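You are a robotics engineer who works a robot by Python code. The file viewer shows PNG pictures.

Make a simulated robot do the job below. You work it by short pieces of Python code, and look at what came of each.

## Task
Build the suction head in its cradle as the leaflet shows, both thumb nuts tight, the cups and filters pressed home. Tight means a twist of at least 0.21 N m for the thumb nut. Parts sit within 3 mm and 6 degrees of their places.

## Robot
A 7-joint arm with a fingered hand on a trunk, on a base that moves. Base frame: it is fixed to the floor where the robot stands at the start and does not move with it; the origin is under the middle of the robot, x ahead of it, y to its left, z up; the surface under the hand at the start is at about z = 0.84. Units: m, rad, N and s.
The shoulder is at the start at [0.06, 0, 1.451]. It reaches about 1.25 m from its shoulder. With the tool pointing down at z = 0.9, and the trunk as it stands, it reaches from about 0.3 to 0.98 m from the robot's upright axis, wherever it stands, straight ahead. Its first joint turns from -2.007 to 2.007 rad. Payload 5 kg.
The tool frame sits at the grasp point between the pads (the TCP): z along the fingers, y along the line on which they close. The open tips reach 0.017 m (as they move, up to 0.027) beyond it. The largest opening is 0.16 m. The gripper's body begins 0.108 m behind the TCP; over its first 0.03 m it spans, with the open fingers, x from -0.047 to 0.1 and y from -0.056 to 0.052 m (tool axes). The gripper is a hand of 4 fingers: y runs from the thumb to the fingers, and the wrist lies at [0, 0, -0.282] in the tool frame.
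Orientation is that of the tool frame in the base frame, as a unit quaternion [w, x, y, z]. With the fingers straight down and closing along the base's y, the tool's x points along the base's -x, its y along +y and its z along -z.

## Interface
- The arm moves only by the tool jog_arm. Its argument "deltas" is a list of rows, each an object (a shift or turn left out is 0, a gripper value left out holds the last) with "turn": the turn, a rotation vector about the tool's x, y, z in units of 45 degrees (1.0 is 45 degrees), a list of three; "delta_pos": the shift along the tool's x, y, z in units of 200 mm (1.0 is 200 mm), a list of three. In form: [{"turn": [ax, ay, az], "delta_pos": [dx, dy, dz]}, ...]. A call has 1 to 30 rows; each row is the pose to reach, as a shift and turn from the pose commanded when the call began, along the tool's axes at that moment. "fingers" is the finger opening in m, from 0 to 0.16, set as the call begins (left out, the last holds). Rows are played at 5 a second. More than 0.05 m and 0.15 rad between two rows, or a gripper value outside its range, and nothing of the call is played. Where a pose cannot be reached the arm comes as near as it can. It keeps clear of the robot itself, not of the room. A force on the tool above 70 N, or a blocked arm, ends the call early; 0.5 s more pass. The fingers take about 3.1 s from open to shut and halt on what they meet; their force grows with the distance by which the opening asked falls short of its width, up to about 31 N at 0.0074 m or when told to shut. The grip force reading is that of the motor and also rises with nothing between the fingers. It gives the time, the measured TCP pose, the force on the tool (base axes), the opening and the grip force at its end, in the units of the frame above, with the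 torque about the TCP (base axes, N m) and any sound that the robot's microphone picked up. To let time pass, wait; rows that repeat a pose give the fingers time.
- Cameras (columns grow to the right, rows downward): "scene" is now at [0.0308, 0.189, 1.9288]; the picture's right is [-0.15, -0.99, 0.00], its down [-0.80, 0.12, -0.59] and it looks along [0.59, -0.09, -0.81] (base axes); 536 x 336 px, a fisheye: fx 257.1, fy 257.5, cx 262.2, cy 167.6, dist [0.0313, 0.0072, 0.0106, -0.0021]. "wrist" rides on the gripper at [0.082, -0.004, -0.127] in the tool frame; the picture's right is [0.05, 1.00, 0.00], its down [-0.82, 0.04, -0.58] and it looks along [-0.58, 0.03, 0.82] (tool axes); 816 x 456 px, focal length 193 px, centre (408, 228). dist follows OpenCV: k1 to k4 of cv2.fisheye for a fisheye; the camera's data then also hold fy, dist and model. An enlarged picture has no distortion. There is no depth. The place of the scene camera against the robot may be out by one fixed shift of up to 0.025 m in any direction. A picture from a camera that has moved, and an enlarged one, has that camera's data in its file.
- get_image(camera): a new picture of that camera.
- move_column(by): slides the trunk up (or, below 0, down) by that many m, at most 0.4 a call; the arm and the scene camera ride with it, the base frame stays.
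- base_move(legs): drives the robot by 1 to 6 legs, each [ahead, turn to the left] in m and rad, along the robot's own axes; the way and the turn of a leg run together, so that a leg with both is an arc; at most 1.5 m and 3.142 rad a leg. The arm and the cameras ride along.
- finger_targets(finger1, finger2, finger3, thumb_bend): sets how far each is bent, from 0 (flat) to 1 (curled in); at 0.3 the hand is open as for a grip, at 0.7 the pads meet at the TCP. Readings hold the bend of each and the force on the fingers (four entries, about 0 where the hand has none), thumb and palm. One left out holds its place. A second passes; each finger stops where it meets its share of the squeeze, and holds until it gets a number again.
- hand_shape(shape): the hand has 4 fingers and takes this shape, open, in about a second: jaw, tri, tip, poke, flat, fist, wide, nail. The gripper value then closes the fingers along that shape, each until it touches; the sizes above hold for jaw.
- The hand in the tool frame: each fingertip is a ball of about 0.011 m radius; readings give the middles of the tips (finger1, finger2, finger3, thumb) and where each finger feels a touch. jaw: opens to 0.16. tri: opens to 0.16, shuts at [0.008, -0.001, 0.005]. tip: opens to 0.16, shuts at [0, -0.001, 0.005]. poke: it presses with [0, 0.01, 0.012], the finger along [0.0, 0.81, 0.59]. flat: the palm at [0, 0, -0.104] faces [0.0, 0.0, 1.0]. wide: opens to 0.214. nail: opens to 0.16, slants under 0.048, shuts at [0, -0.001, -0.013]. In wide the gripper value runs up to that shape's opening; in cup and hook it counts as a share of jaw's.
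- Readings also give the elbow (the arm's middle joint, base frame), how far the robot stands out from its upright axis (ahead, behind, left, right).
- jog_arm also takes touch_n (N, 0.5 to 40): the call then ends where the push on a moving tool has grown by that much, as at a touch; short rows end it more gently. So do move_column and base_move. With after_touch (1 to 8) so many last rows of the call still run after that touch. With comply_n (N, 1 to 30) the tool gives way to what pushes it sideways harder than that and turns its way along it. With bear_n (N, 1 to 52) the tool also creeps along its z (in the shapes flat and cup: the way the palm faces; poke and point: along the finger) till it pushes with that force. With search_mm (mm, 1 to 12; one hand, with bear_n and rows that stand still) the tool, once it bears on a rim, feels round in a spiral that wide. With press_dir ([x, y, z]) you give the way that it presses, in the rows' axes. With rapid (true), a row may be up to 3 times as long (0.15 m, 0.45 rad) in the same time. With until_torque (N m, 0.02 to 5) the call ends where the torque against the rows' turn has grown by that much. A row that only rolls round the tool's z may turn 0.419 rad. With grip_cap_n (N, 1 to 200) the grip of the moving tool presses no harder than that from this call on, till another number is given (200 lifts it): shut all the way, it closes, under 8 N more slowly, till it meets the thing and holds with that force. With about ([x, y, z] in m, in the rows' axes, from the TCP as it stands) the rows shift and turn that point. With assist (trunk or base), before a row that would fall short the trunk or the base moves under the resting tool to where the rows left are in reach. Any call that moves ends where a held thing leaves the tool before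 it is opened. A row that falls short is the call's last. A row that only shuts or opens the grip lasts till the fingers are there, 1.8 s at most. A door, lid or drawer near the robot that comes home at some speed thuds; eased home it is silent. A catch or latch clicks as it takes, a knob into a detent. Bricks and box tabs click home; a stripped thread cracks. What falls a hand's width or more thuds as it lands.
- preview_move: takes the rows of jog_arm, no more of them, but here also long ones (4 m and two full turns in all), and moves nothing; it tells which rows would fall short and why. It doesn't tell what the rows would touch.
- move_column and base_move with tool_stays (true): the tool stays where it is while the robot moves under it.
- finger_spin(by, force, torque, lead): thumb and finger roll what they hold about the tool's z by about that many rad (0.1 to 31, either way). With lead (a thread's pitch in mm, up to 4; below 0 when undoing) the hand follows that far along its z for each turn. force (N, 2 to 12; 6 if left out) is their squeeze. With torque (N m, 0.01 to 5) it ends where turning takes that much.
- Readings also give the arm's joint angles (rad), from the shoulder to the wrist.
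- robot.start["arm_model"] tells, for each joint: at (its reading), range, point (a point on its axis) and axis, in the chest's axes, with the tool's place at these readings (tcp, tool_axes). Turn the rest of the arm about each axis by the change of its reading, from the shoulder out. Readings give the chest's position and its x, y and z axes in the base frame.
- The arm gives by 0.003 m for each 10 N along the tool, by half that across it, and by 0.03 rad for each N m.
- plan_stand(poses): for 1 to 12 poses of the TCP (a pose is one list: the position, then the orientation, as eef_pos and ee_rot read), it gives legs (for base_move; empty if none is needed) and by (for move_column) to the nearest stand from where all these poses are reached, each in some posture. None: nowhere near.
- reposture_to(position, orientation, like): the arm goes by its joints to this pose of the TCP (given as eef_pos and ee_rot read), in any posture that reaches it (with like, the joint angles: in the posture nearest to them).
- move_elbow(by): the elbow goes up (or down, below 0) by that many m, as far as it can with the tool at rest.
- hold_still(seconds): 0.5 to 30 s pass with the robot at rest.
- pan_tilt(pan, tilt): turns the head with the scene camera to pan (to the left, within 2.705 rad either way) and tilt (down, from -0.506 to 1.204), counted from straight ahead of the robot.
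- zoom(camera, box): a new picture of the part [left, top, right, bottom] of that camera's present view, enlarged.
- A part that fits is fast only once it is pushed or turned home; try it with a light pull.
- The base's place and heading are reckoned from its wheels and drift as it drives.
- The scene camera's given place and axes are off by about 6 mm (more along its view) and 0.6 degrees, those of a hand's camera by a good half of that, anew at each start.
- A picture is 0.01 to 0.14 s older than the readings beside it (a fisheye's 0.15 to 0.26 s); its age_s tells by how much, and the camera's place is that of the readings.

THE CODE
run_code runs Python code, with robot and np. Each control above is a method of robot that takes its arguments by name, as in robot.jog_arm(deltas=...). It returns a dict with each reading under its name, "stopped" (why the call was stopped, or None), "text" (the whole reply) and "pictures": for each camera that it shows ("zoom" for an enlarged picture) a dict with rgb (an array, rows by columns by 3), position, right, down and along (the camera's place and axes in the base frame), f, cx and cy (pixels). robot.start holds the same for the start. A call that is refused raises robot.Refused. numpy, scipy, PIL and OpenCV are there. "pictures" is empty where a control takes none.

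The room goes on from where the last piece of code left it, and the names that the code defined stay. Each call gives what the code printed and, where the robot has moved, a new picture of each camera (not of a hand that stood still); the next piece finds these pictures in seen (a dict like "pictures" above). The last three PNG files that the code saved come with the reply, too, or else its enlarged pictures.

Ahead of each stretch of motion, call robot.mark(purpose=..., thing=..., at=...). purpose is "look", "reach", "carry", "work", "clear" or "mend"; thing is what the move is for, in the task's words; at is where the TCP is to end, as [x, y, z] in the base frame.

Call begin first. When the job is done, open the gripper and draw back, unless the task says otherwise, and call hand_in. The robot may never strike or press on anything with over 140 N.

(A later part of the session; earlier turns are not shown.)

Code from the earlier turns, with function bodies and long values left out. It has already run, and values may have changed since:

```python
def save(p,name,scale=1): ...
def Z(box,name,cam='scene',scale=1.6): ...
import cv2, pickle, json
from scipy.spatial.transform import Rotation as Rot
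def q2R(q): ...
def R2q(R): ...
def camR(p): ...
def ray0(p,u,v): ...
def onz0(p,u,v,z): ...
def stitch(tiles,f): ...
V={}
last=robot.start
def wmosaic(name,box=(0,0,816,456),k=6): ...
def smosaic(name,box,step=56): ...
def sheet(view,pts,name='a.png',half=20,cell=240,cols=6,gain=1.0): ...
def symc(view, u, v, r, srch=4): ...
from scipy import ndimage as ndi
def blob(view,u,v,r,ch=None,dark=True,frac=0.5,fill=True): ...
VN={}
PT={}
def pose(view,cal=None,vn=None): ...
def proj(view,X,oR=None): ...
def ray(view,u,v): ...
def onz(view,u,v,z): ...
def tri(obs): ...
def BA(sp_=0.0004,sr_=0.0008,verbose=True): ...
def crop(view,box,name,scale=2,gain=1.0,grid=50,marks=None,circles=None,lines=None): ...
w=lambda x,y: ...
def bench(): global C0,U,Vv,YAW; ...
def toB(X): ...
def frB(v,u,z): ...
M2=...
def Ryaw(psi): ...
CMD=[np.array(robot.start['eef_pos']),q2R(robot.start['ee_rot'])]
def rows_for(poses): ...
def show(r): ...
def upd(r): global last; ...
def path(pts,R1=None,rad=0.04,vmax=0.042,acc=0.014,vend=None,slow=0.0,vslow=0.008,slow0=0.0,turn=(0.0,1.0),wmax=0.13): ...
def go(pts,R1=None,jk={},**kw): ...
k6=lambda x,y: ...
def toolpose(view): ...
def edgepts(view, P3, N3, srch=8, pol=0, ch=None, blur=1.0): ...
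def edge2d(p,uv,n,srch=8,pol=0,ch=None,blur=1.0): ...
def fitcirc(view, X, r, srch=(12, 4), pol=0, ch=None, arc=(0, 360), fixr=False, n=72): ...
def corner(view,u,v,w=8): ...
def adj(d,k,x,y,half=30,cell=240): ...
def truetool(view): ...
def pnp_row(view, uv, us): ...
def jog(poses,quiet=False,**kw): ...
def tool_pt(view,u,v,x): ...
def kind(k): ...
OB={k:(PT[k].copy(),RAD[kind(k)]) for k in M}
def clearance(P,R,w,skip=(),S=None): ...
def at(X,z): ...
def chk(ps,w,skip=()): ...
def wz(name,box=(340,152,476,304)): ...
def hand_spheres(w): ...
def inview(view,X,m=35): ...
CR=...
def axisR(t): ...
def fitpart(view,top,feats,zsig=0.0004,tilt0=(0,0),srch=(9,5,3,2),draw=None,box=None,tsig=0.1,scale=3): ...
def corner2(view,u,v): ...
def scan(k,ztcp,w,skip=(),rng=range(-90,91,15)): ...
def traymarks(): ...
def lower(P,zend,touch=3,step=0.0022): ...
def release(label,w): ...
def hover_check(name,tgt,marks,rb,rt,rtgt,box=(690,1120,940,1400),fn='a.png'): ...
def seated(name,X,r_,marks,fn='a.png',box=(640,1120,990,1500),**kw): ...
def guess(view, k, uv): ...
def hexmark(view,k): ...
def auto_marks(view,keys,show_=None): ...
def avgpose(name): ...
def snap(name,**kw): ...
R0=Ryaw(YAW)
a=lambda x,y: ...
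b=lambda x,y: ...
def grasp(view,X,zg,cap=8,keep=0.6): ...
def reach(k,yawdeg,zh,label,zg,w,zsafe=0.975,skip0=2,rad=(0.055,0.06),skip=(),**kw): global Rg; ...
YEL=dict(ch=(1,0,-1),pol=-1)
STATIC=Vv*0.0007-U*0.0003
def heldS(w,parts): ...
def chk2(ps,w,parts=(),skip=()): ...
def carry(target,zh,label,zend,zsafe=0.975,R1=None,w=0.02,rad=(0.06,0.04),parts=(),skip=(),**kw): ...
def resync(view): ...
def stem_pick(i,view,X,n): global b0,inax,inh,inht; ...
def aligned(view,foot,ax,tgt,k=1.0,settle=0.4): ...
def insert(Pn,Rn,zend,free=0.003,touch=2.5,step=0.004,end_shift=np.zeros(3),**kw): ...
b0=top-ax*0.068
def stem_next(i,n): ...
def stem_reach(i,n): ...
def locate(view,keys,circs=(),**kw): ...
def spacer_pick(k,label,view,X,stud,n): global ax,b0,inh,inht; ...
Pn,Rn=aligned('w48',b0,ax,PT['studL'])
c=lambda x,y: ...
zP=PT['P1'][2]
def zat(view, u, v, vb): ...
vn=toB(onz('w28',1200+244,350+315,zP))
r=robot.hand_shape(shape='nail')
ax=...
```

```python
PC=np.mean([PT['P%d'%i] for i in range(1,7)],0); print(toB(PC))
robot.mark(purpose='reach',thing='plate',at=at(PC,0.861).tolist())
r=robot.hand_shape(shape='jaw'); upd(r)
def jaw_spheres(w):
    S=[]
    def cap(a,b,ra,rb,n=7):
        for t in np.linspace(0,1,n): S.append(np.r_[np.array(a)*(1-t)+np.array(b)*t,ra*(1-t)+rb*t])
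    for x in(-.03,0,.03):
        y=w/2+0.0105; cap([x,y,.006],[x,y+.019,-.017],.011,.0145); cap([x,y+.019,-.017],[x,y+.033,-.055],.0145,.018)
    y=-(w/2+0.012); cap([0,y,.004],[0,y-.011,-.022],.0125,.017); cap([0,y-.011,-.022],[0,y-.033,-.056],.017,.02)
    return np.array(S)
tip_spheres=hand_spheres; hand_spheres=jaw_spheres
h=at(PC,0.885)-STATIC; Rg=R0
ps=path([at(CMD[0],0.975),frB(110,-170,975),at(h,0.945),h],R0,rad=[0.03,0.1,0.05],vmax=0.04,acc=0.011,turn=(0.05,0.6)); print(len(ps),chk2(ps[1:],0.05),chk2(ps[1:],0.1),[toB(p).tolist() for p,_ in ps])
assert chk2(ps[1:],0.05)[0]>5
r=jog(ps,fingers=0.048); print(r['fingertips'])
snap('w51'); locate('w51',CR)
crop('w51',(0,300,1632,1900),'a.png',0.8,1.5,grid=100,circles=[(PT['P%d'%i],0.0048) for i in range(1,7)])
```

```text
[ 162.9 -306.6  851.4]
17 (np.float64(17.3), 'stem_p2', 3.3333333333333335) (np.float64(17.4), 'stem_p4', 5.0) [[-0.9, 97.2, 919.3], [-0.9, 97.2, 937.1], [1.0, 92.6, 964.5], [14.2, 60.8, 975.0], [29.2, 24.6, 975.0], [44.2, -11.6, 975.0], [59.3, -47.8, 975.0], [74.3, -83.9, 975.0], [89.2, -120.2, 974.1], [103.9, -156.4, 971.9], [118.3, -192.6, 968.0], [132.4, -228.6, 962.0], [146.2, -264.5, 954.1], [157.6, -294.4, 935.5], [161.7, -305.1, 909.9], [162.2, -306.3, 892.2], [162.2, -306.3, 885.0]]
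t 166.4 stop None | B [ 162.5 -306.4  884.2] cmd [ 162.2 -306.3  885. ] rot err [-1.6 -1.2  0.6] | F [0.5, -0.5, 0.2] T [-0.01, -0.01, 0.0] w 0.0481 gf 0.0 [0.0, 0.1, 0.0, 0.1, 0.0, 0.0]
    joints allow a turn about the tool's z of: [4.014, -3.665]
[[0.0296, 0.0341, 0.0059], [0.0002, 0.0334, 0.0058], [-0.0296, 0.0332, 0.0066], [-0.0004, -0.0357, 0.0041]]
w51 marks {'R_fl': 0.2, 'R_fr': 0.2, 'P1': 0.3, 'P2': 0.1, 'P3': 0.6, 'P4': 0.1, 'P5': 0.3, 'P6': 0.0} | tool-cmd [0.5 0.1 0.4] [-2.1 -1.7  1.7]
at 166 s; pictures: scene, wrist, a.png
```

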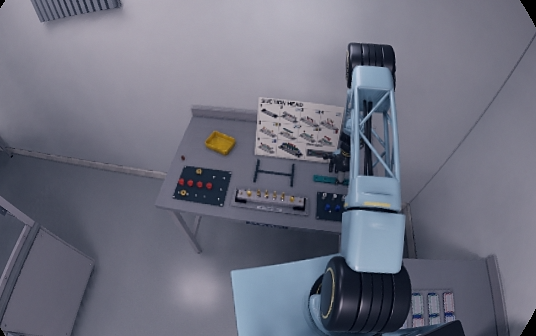

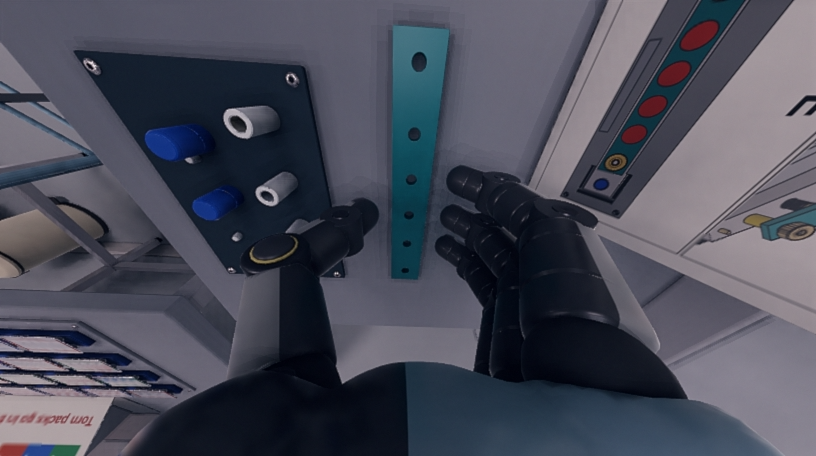

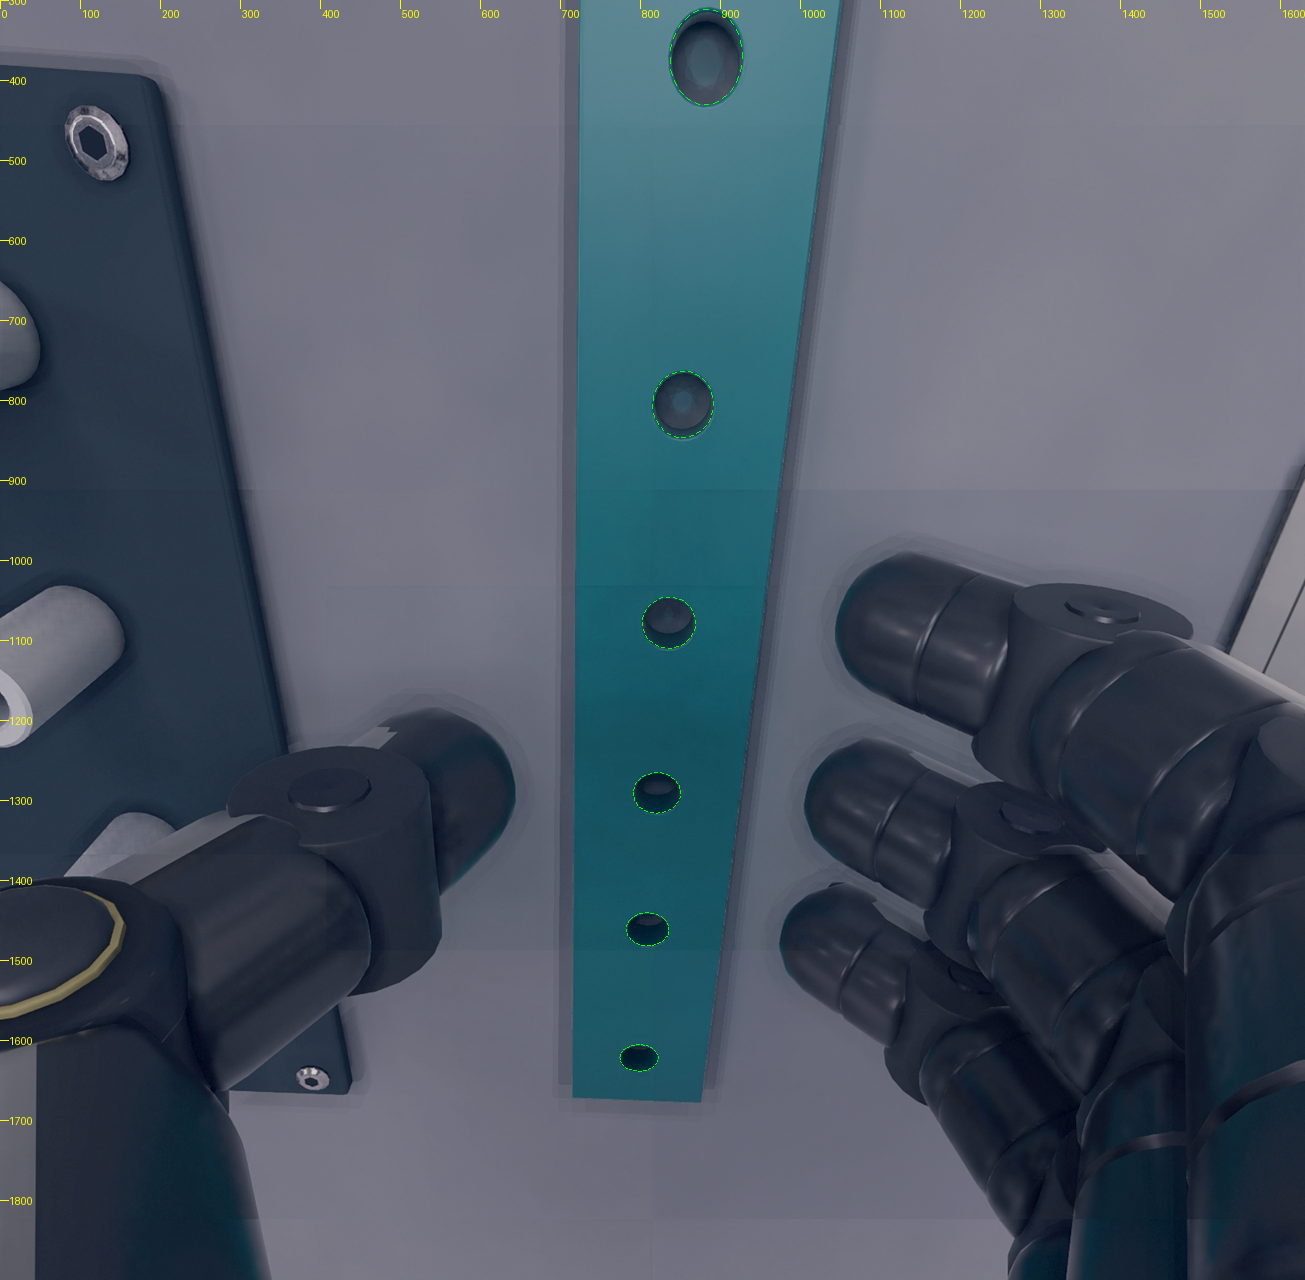

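```python
P=CMD[0]+Vv*0.0003-U*0.0002
r=jog([(at(P,z),R0) for z in(0.882,0.877,0.872,0.867,0.864,0.862,0.8605,0.859,0.8575)],touch_n=3.5); print(r['fingertips'])
assert r['stopped']
r=jog([(CMD[0],R0)],fingers=0.0,grip_cap_n=15); print(r['fingertips'])
snap('w52'); locate('w52',CR)
crop('w52',(300,600,1400,1800),'a.png',1.0,1.6,grid=100,circles=[(PT['P%d'%i],0.0048) for i in range(1,7)])
```

```text
t 168.9 stop stopped in row 9: the force on the tool changed by as much as was asked; the commanded pose now lies on the row's line, as far along as the tool got | B [ 163.9 -306.6  859.1] cmd [ 162.5 -306.5  859.1] rot err [-1.6 -1.2  0.6] | F [0.6, 0.2, 2.1] T [0.02, -0.05, 0.03] w 0.0484 gf 0.1 [0.4, 0.0, 0.2, 0.1, 0.0, 0.0]
    touch: [[0.0327, 0.0332, 0.0194], -, -, -]
    joints allow a turn about the tool's z of: [4.014, -3.665]
    stopped in row 9: the force on the tool changed by as much as was asked; the commanded pose now lies on the row's line, as far along as the tool got
[[0.0296, 0.0341, 0.0059], [0.0002, 0.0334, 0.0058], [-0.029, 0.0352, 0.0058], [-0.0004, -0.0357, 0.0041]]
t 169.8 stop None | B [ 164.1 -306.7  859.1] cmd [ 162.5 -306.5  859.1] rot err [-1.6 -1.2  0.6] | F [0.1, -0.2, 0.1] T [0.01, -0.02, 0.0] w 0.0329 gf 0.0 [0.1, 0.2, 0.3, 0.0, 0.1, 0.0]
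    mean force: [-0.07, 0.14, 0.11]
    joints allow a turn about the tool's z of: [4.014, -3.665]
[[0.0304, 0.026, 0.0062], [-0.0001, 0.0266, 0.0056], [-0.0297, 0.0251, 0.0062], [0.0001, -0.029, 0.0038]]
w52 marks {'R_fr': 14.6, 'P1': 0.2, 'P2': 0.1, 'P3': 0.8, 'P4': 0.3, 'P5': 0.2, 'P6': 0.2} | tool-cmd [ 0.9 -1.1 -0.3] [-1.  -3.1  2.6]
at 170 s; pictures: scene, wrist, a.png
```

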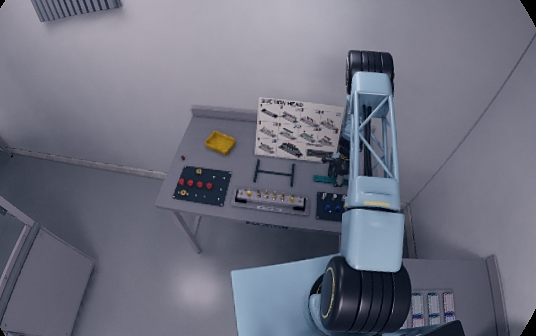

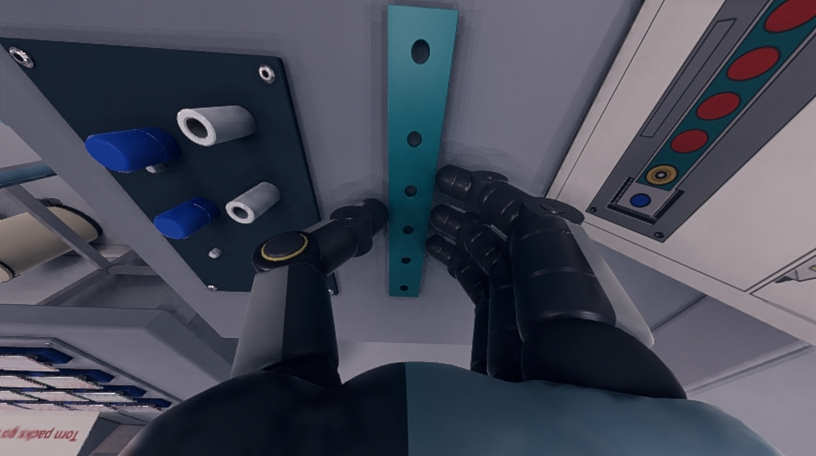

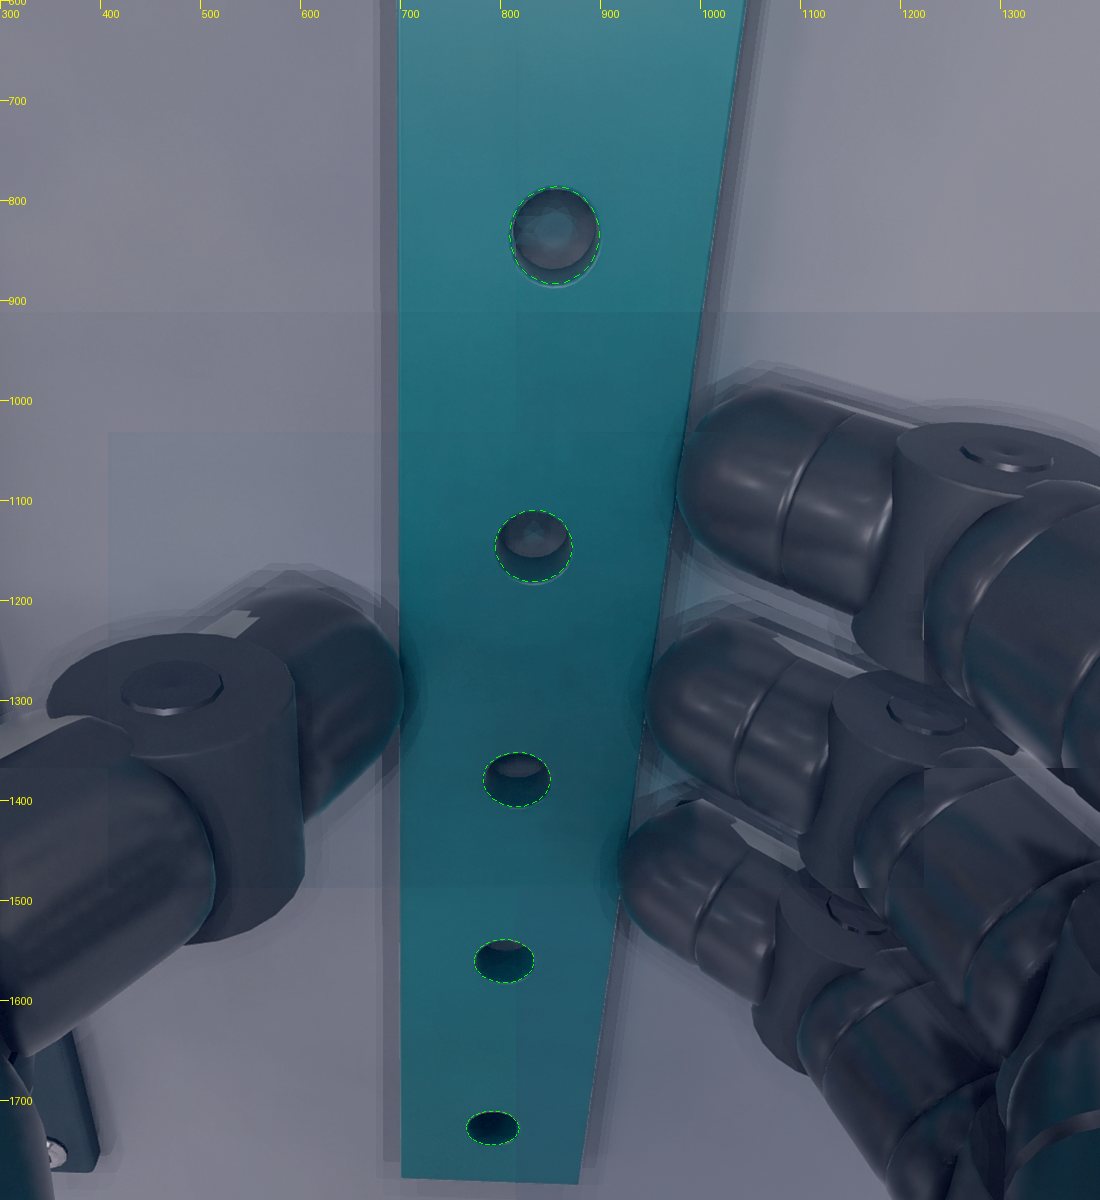

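```python
r=jog([(CMD[0],R0)]*3); print(r['fingertips'],r['bend'])
snap('w53'); locate('w53',CR)
crop('w53',(400,900,1300,1700),'a.png',1.4,1.8,grid=100,circles=[(PT['P%d'%i],0.0048) for i in range(1,7)])
```

```text
t 171.1 stop None | B [ 163.8 -306.7  859.4] cmd [ 162.5 -306.5  859.1] rot err [0.  0.  2.2] | F [0.1, 0.4, 1.6] T [-0.01, 0.01, 0.04] w 0.0257 gf 4.7 [0.3, 0.3, 1.7, 0.0, 2.6, 0.0]
    mean force: [0.3, -0.05, 1.3]
    touch: [[0.0301, 0.0131, 0.0109], [-0.0002, 0.0132, 0.0108], [-0.03, 0.013, 0.0115], [-0.0002, -0.0218, 0.0109]]
    joints allow a turn about the tool's z of: [4.014, -3.665]
[[0.03, 0.0189, 0.0058], [0.0004, 0.0187, 0.005], [-0.0296, 0.0205, 0.0061], [0.0, -0.027, 0.0039]] [0.66, 0.66, 0.65, 0.62]
w53 marks {'R_fr': 8.7, 'P1': 0.1, 'P4': 8.9, 'P5': 4.2, 'P6': 0.4} | tool-cmd [ 3.2 -0.6  0.6] [ 0.3 -0.5 14.4]
at 171 s; pictures: scene, wrist, a.png
```

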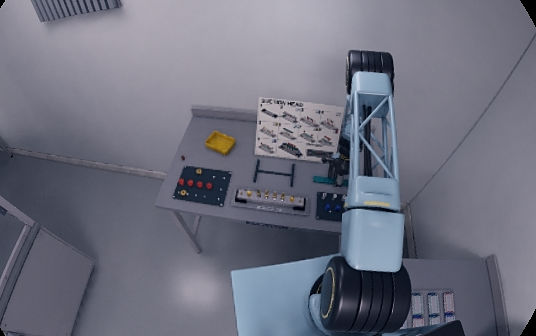

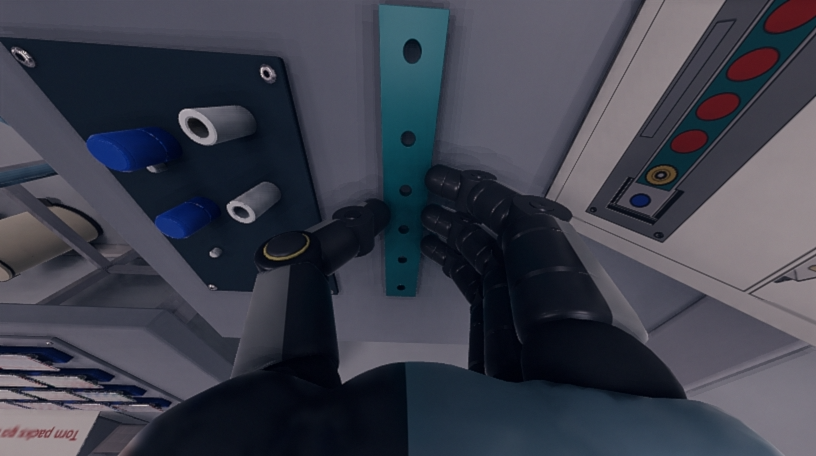

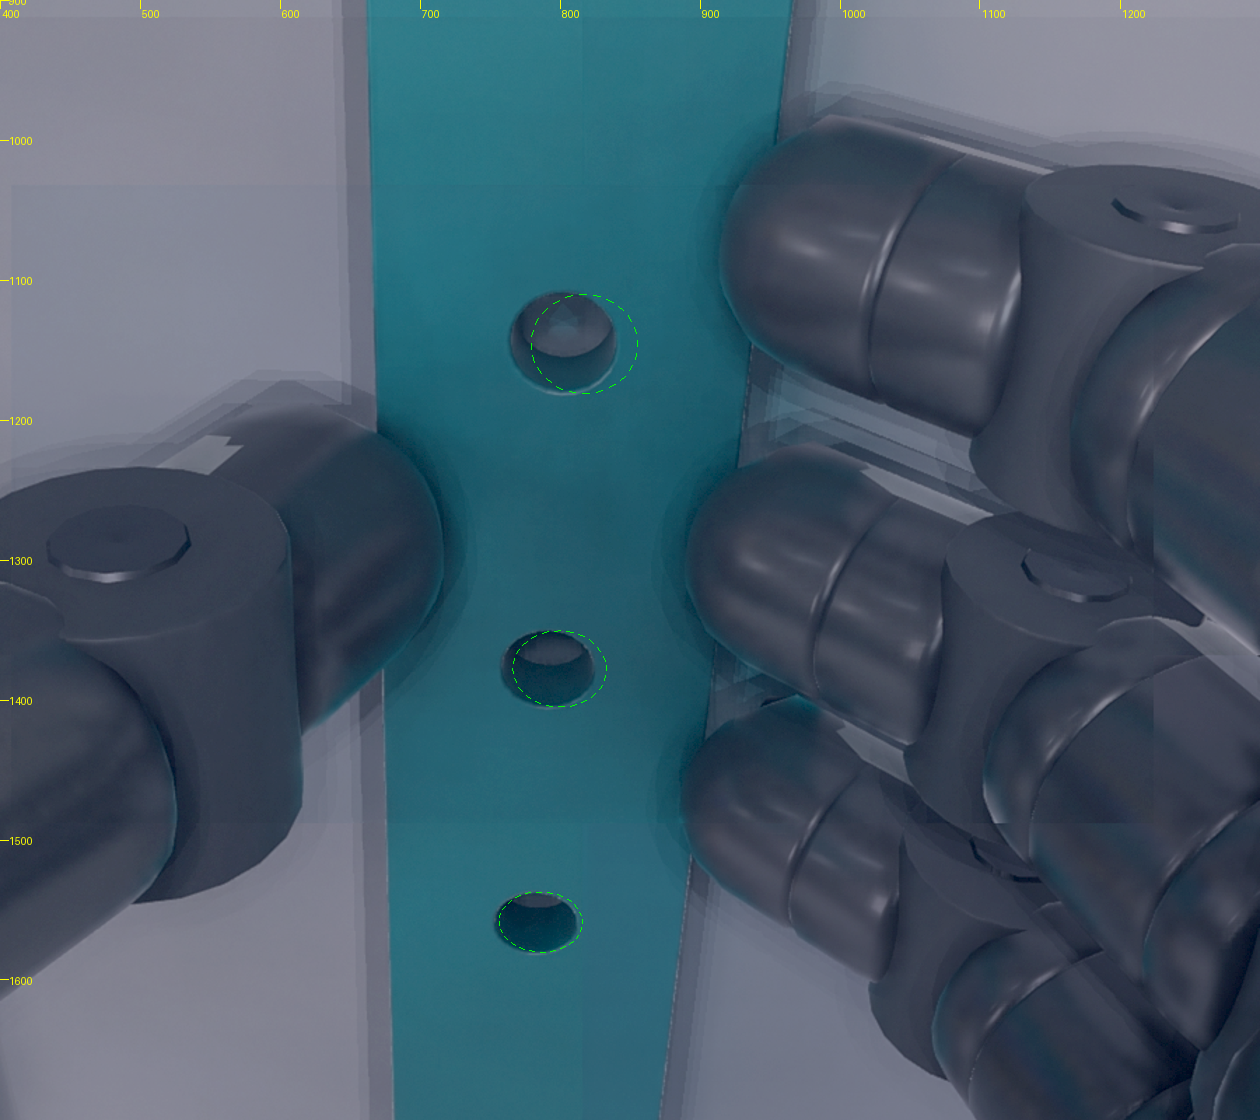

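```python
snap('w53',box=(272,76,816,380)); VN['w53']=VN['w52'].copy()
for nm,vw,q in(('edge s0','s0',(1470,290)),('edge s0b','s0',(1494,440))): print(nm,toB(onz(vw,*q,0.8443)))
print('leaflet corner',toB(onz('w0',2*298,2*711,0.8465)),'foot',toB(onz('w0',2*252,2*860,0.8443)))
crop('w53',(0,0,3264,1824),'a.png',0.5,1.5,grid=200,marks=[frB(v,u,844.3) for v in(270,300) for u in(-300,-326,-350,-400)])
crop('w0',(0,1200,1000,2280),'b.png',0.9,1.5,grid=100,marks=[frB(v,u,844.3) for v in(270,300,350) for u in(-300,-326,-350,-400)])
```

```text
edge s0 [ 395.4 -546.6  844.3]
edge s0b [ 245.9 -546.9  844.3]
leaflet corner [ 270.7 -303.5  846.5] foot [ 463.6 -301.8  844.3]
at 171 s; pictures: a.png, b.png
```

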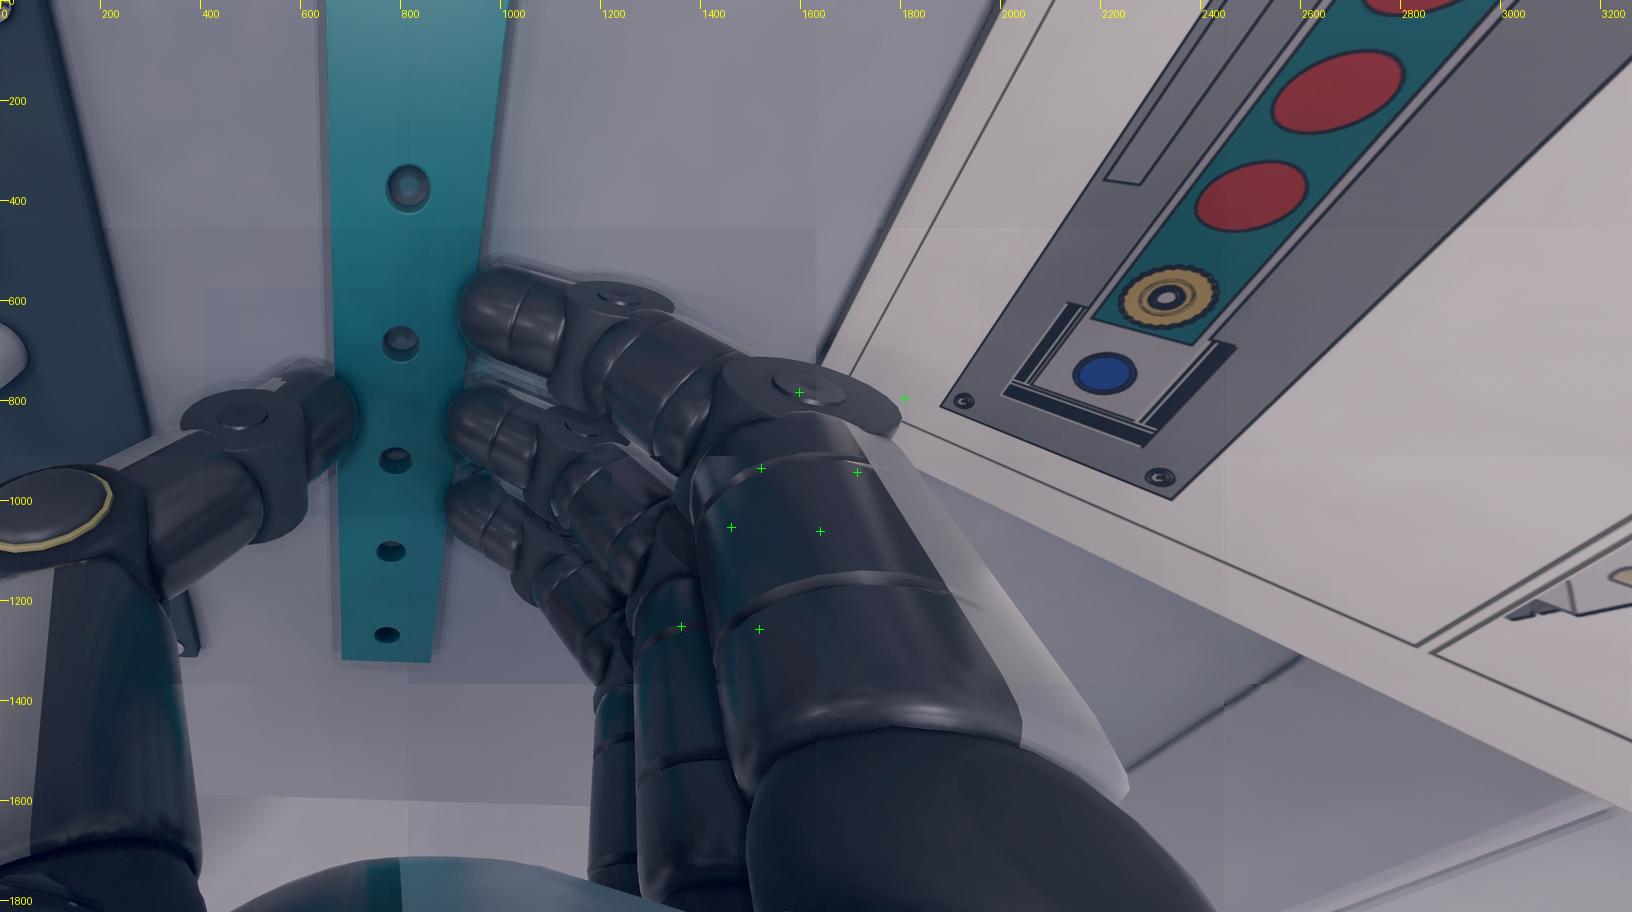

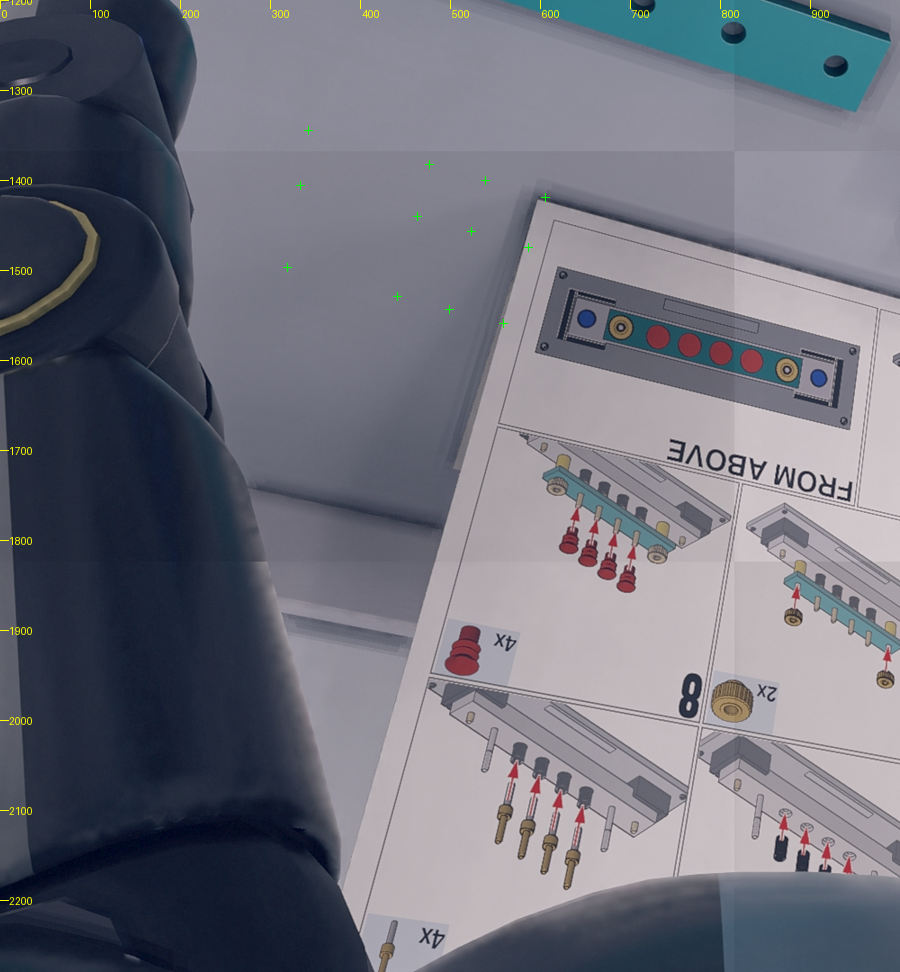

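```python
tgt=CMD[0]-U*0.058+Vv*0.012
robot.mark(purpose='mend',thing='plate',at=tgt.tolist())
r=go([tgt],vmax=0.012,acc=0.005); print(r['fingertips'])
plate_taken=True
snap('w54'); locate('w54',CR)
def plateholes(view,guess,r_=0.0048):
    out={}
    for i,X in enumerate(guess):
        if inview(view,X,60):
            Y,rr,q=fitcirc(view,X,r_,srch=(30,10,4,3),ch=(-1,1,0),pol=1); print(i+1,toB(Y),round(rr*1000,2),round(q,2))
            if q>0.6 and abs(rr-r_)<0.0005: out[i]=Y
    return out
HU=np.array([96,54,18,-18,-54,-96])/1000
g=[PC-U*0.058+Vv*0.009+U*h for h in HU]; H=plateholes('w54',g)
```

```text
t 173.0 stop None | B [ 175.  -364.4  860.5] cmd [ 174.5 -364.5  859.1] rot err [1.6 1.2 2.2] | F [0.9, 1.4, 4.9] T [0.04, 0.06, -0.02] w 0.0188 gf 5.4 [0.8, 0.7, 1.0, 0.1, 6.2, 0.0]
    touch: [[0.0299, 0.0095, 0.0123], [-0.0001, 0.0099, 0.012], [-0.0303, 0.0107, 0.0126], [0.0003, -0.0218, 0.0142]]
    joints allow a turn about the tool's z of: [4.014, -3.665]
[[0.0302, 0.0164, 0.0053], [-0.0001, 0.0142, 0.0048], [-0.0297, 0.0145, 0.0059], [0.0, -0.0221, 0.0031]]
w54 marks {'R_fr': 0.0} | tool-cmd [1.1 1.2 1.1] [0.9 0.4 1.4]
1 [ 172.1 -268.8  851.4] 4.99 0.75
2 [ 173.1 -310.5  851.4] 5.57 0.51
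3 [ 173.  -346.2  851.4] 4.69 0.55
4 [ 171.5 -386.6  851.4] 4.9 0.43
5 [ 171.7 -421.7  851.4] 3.31 0.45
6 [ 172.5 -461.3  851.4] 6.71 0.45
at 173 s; pictures: scene, wrist, 876_zoom.png, 877_zoom.png, 878_zoom.png
```

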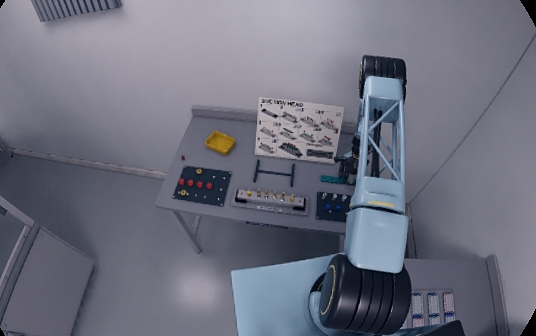

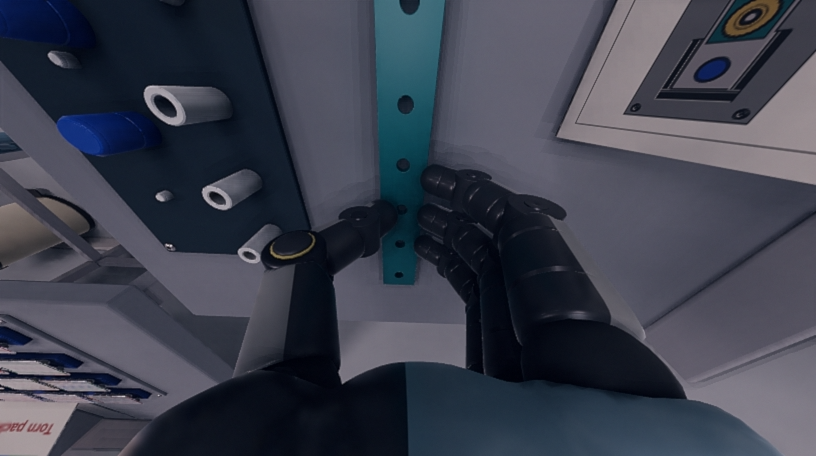

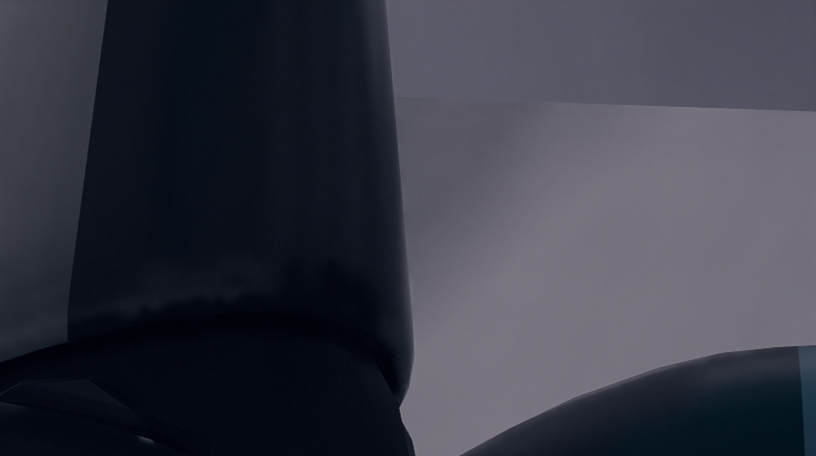

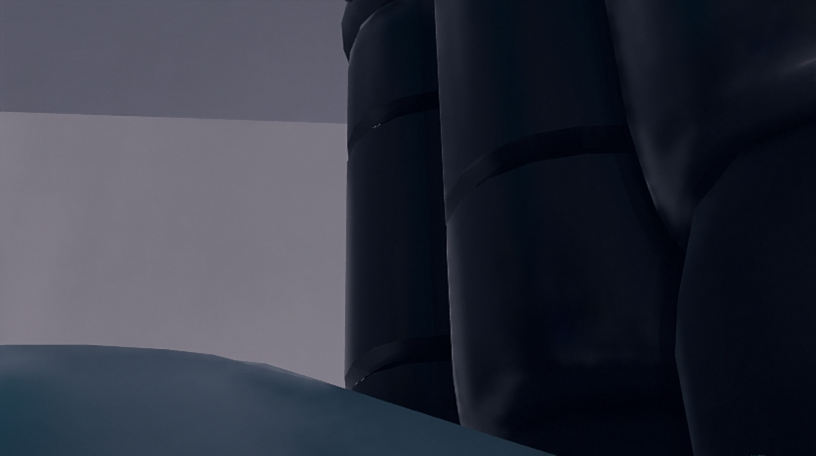

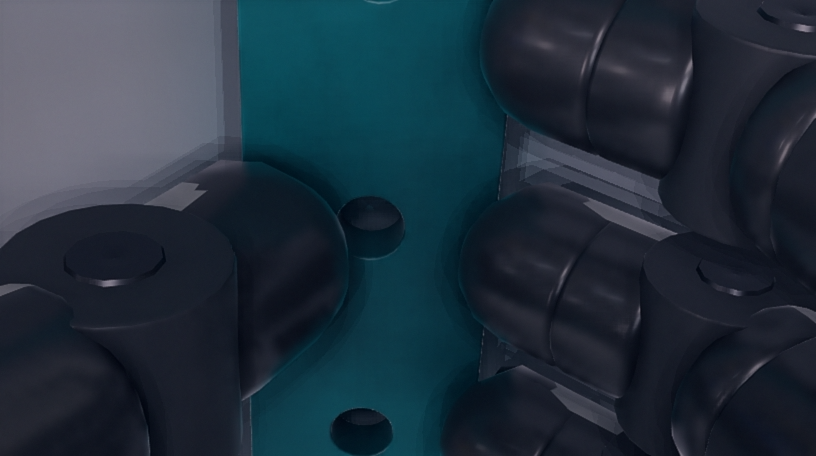

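```python
pts=[(405.5,104),(403,165),(402,210),(400,244),(398.5,275)]
g=[onz('w54',(u-272)*6,v*6,0.8514) for u,v in pts]; H=plateholes('w54',g)
crop('w54',(400,0,1300,1800),'a.png',0.7,1.6,grid=100,circles=[(x,0.0048) for x in H.values()])
```

```text
1 [ 168.4 -289.9  851.4] 4.73 1.0
2 [ 168.5 -325.7  851.4] 4.73 0.99
3 [ 168.6 -361.6  851.4] 4.75 0.91
4 [ 168.6 -397.5  851.4] 4.82 0.93
5 [ 168.6 -439.2  851.4] 4.8 0.99
at 173 s; pictures: a.png
```

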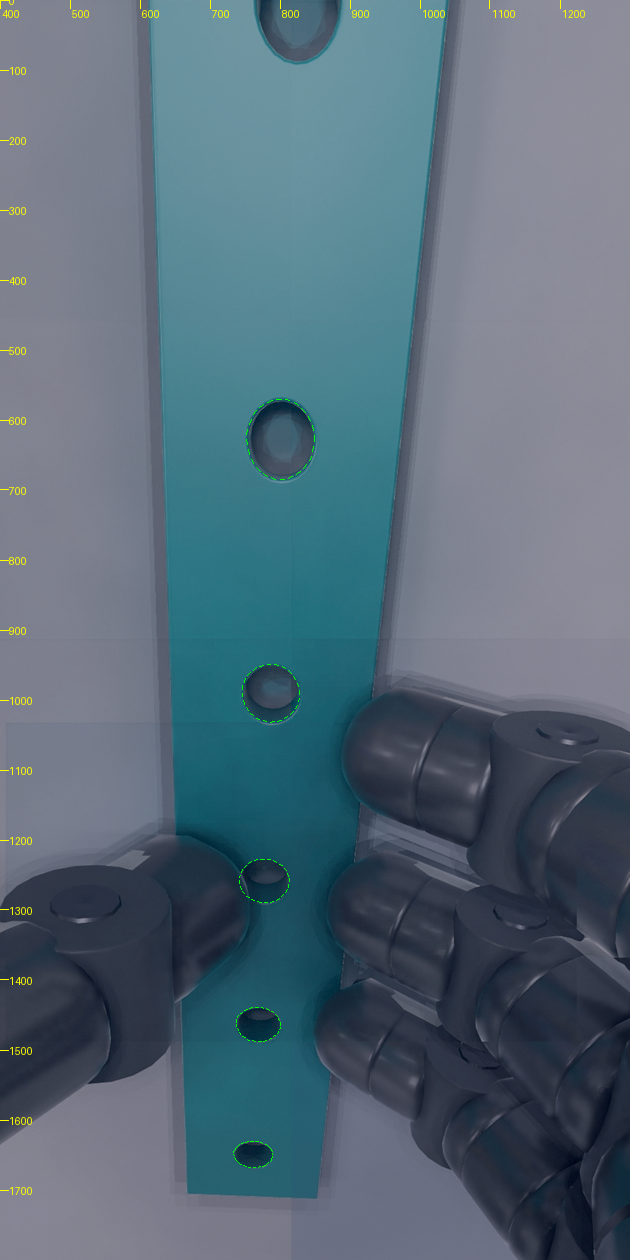

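```python
tgt=CMD[0]-U*0.026
robot.mark(purpose='mend',thing='plate',at=tgt.tolist())
r=go([tgt],vmax=0.007,acc=0.004); print(r['fingertips'])
snap('w55'); locate('w55',CR)
def findholes(view,z,r_=0.0048):
    im=cv2.GaussianBlur(V[view]['rgb'],(0,0),1.5).astype(int); m=((im[...,1]-im[...,0])>22).astype(np.uint8)
    m=cv2.morphologyEx(m,cv2.MORPH_OPEN,np.ones((5,5),np.uint8)); L,n=ndi.label(m); big=L==(np.argmax(np.bincount(L.ravel())[1:])+1)
    hl,n=ndi.label(ndi.binary_fill_holes(big)&~big); cs=[ndi.center_of_mass(hl==i+1) for i in range(n) if (hl==i+1).sum()>150]
    return [onz(view,c[1],c[0],z) for c in cs]
g=findholes('w55',0.8514); H=plateholes('w55',g)
crop('w55',(400,0,1300,1800),'a.png',0.7,1.6,grid=100,circles=[(x,0.0048) for x in H.values()])
```

```text
t 174.7 stop stopped in row 5: the force on the tool passed its limit at 85 N (the readings are from after the stop); the commanded pose is now the measured one | B [ 176.6 -389.6  861.5] cmd [ 174.5 -389.6  859.1] rot err [-2.8  0.4  2.2] | F [0.4, -0.1, 1.5] T [-0.03, -0.01, 0.02] w 0.0146 gf 14.1 [2.5, 2.3, 3.2, 0.1, 6.5, 0.0]
    touch: [[0.03, 0.011, 0.0167], [0.0005, 0.0113, 0.0179], [-0.0305, 0.0109, 0.0163], [-0.0007, -0.0235, 0.0175]]
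    joints allow a turn about the tool's z of: [4.014, -3.491]
    stops so far: 1, the hardest at 85 N
    stopped in row 5: the force on the tool passed its limit at 85 N (the readings are from after the stop); the commanded pose is now the measured one
[[0.0293, 0.0134, 0.0057], [-0.0001, 0.0128, 0.0062], [-0.0301, 0.0132, 0.0067], [0.0004, -0.02, 0.0027]]
w55 marks {'R_fr': 0.1} | tool-cmd [ 2.  -0.6  3.1] [-2.1 -0.1  2.8]
1 [ 170.3 -297.1  851.4] 4.78 1.0
2 [ 170.3 -333.2  851.4] 4.77 1.0
3 [ 170.2 -369.3  851.4] 4.78 1.0
4 [ 170.2 -447.8  851.4] 4.83 0.94
at 175 s; hardest force stop 85 N; pictures: scene, wrist, a.png
```

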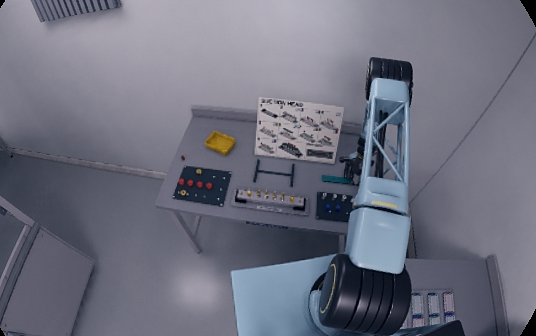

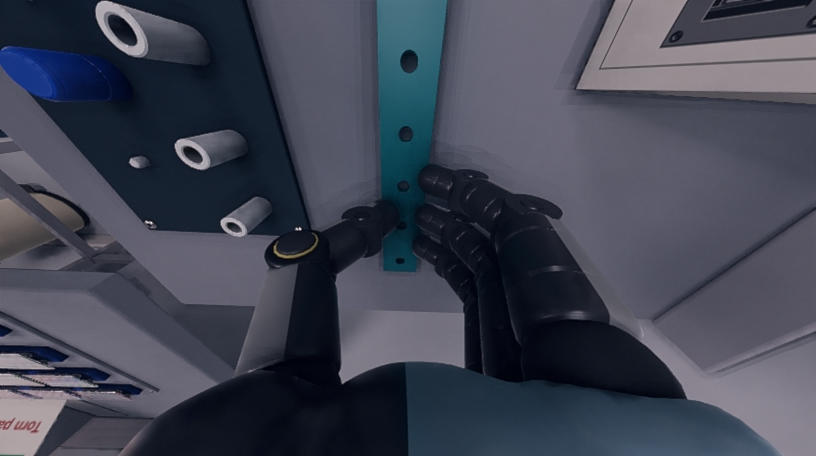

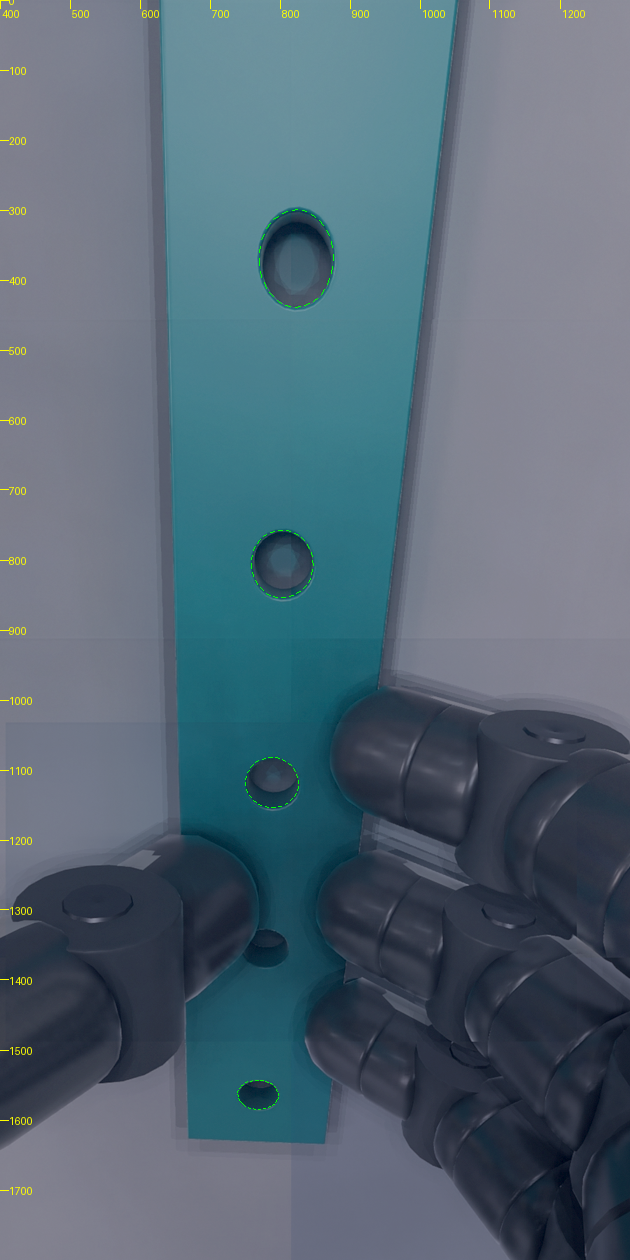

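```python
Pt,Rt=truetool('w55'); Pt=(Pt+np.array(last['eef_pos'])+U*0.0008-Vv*0.0003)/2
CMD[0]=Pt-STATIC; CMD[1]=Rot.from_matrix([Rt,q2R(last['ee_rot'])]).mean().as_matrix()
PC=(H[1]+H[2])/2; print(toB(PC))
robot.mark(purpose='mend',thing='plate',at=at(PC,0.905).tolist())
r=jog([(CMD[0]+[0,0,0.001],CMD[1])]*4,fingers=0.05,touch_n=15)
h=at(PC,0.905)-STATIC-U*0.001
r=go([at(CMD[0],0.895),h],R0,rad=0.02,vmax=0.025,acc=0.01)
r=robot.hand_shape(shape='nail'); upd(r); print(r['fingertips'])
r=jog([(at(h,z),R0) for z in np.r_[[0.905]*5,np.linspace(0.904,0.882,9)]],fingers=0.044,touch_n=6); print(r['fingertips'],r['bend'])
snap('w56',box=(272,0,680,380)); locate('w56',CR)
g=findholes('w56',0.8514); H=plateholes('w56',g)
crop('w56',(0,0,2448,2280),'a.png',0.6,1.6,grid=200,circles=[(x,0.0048) for x in H.values()])
```

```text
[ 170.3 -351.3  851.4]
t 175.7 stop None | B [ 176.9 -388.7  861.5] cmd [ 175.7 -389.2  862.9] rot err [-0.3  0.3 -0.3] | F [-0.1, 0.7, -0.9] T [-0.01, -0.01, 0.0] w 0.0514 gf 0.1 [0.0, 0.1, 0.1, 0.0, 0.1, 0.0]
    mean force: [-0.1, -0.12, 0.43]
    joints allow a turn about the tool's z of: [4.014, -3.491]
    stops so far: 1, the hardest at 85 N
t 177.4 stop None | B [ 170.8 -351.7  903.9] cmd [ 169.6 -352.   905. ] rot err [-2.8  0.4  2.2] | F [-0.5, 0.1, 0.0] T [-0.01, 0.0, -0.03] w 0.0501 gf 0.1 [0.0, 0.1, 0.1, 0.1, 0.0, 0.0]
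    joints allow a turn about the tool's z of: [4.014, -3.665]
    stops so far: 1, the hardest at 85 N
[[0.0306, 0.1153, -0.0073], [0.0002, 0.0887, 0.0069], [-0.0296, 0.1176, -0.0103], [-0.0005, -0.0885, 0.0062]]
t 183.9 stop None | B [ 171.  -352.9  881.6] cmd [ 169.6 -352.   882. ] rot err [-2.8  0.4  2.2] | F [0.6, -0.7, 0.2] T [0.01, -0.01, 0.02] w 0.0417 gf 0.0 [0.0, 0.0, 0.0, 0.1, 0.0, 0.0]
    joints allow a turn about the tool's z of: [4.014, -3.665]
    stops so far: 1, the hardest at 85 N
[[0.0308, 0.1249, -0.0141], [-0.0005, 0.0312, -0.0125], [-0.0303, 0.1254, -0.0144], [-0.0005, -0.0351, -0.0138]] [0.02, 0.63, 0.0, 0.5]
w56 marks {'R_fr': 0.1} | tool-cmd [ 1.2 -1.6  1.5] [-2.5 -0.   2.7]
1 [ 170.7 -255.1  851.4] 4.82 1.0
2 [ 170.6 -297.6  851.4] 4.82 1.0
3 [ 170.5 -334.1  851.4] 4.83 0.99
4 [ 170.4 -370.7  851.4] 4.86 1.0
5 [ 170.3 -407.2  851.4] 4.86 0.99
6 [ 170.2 -449.8  851.4] 4.87 0.97
at 184 s; pictures: scene, wrist, a.png
```

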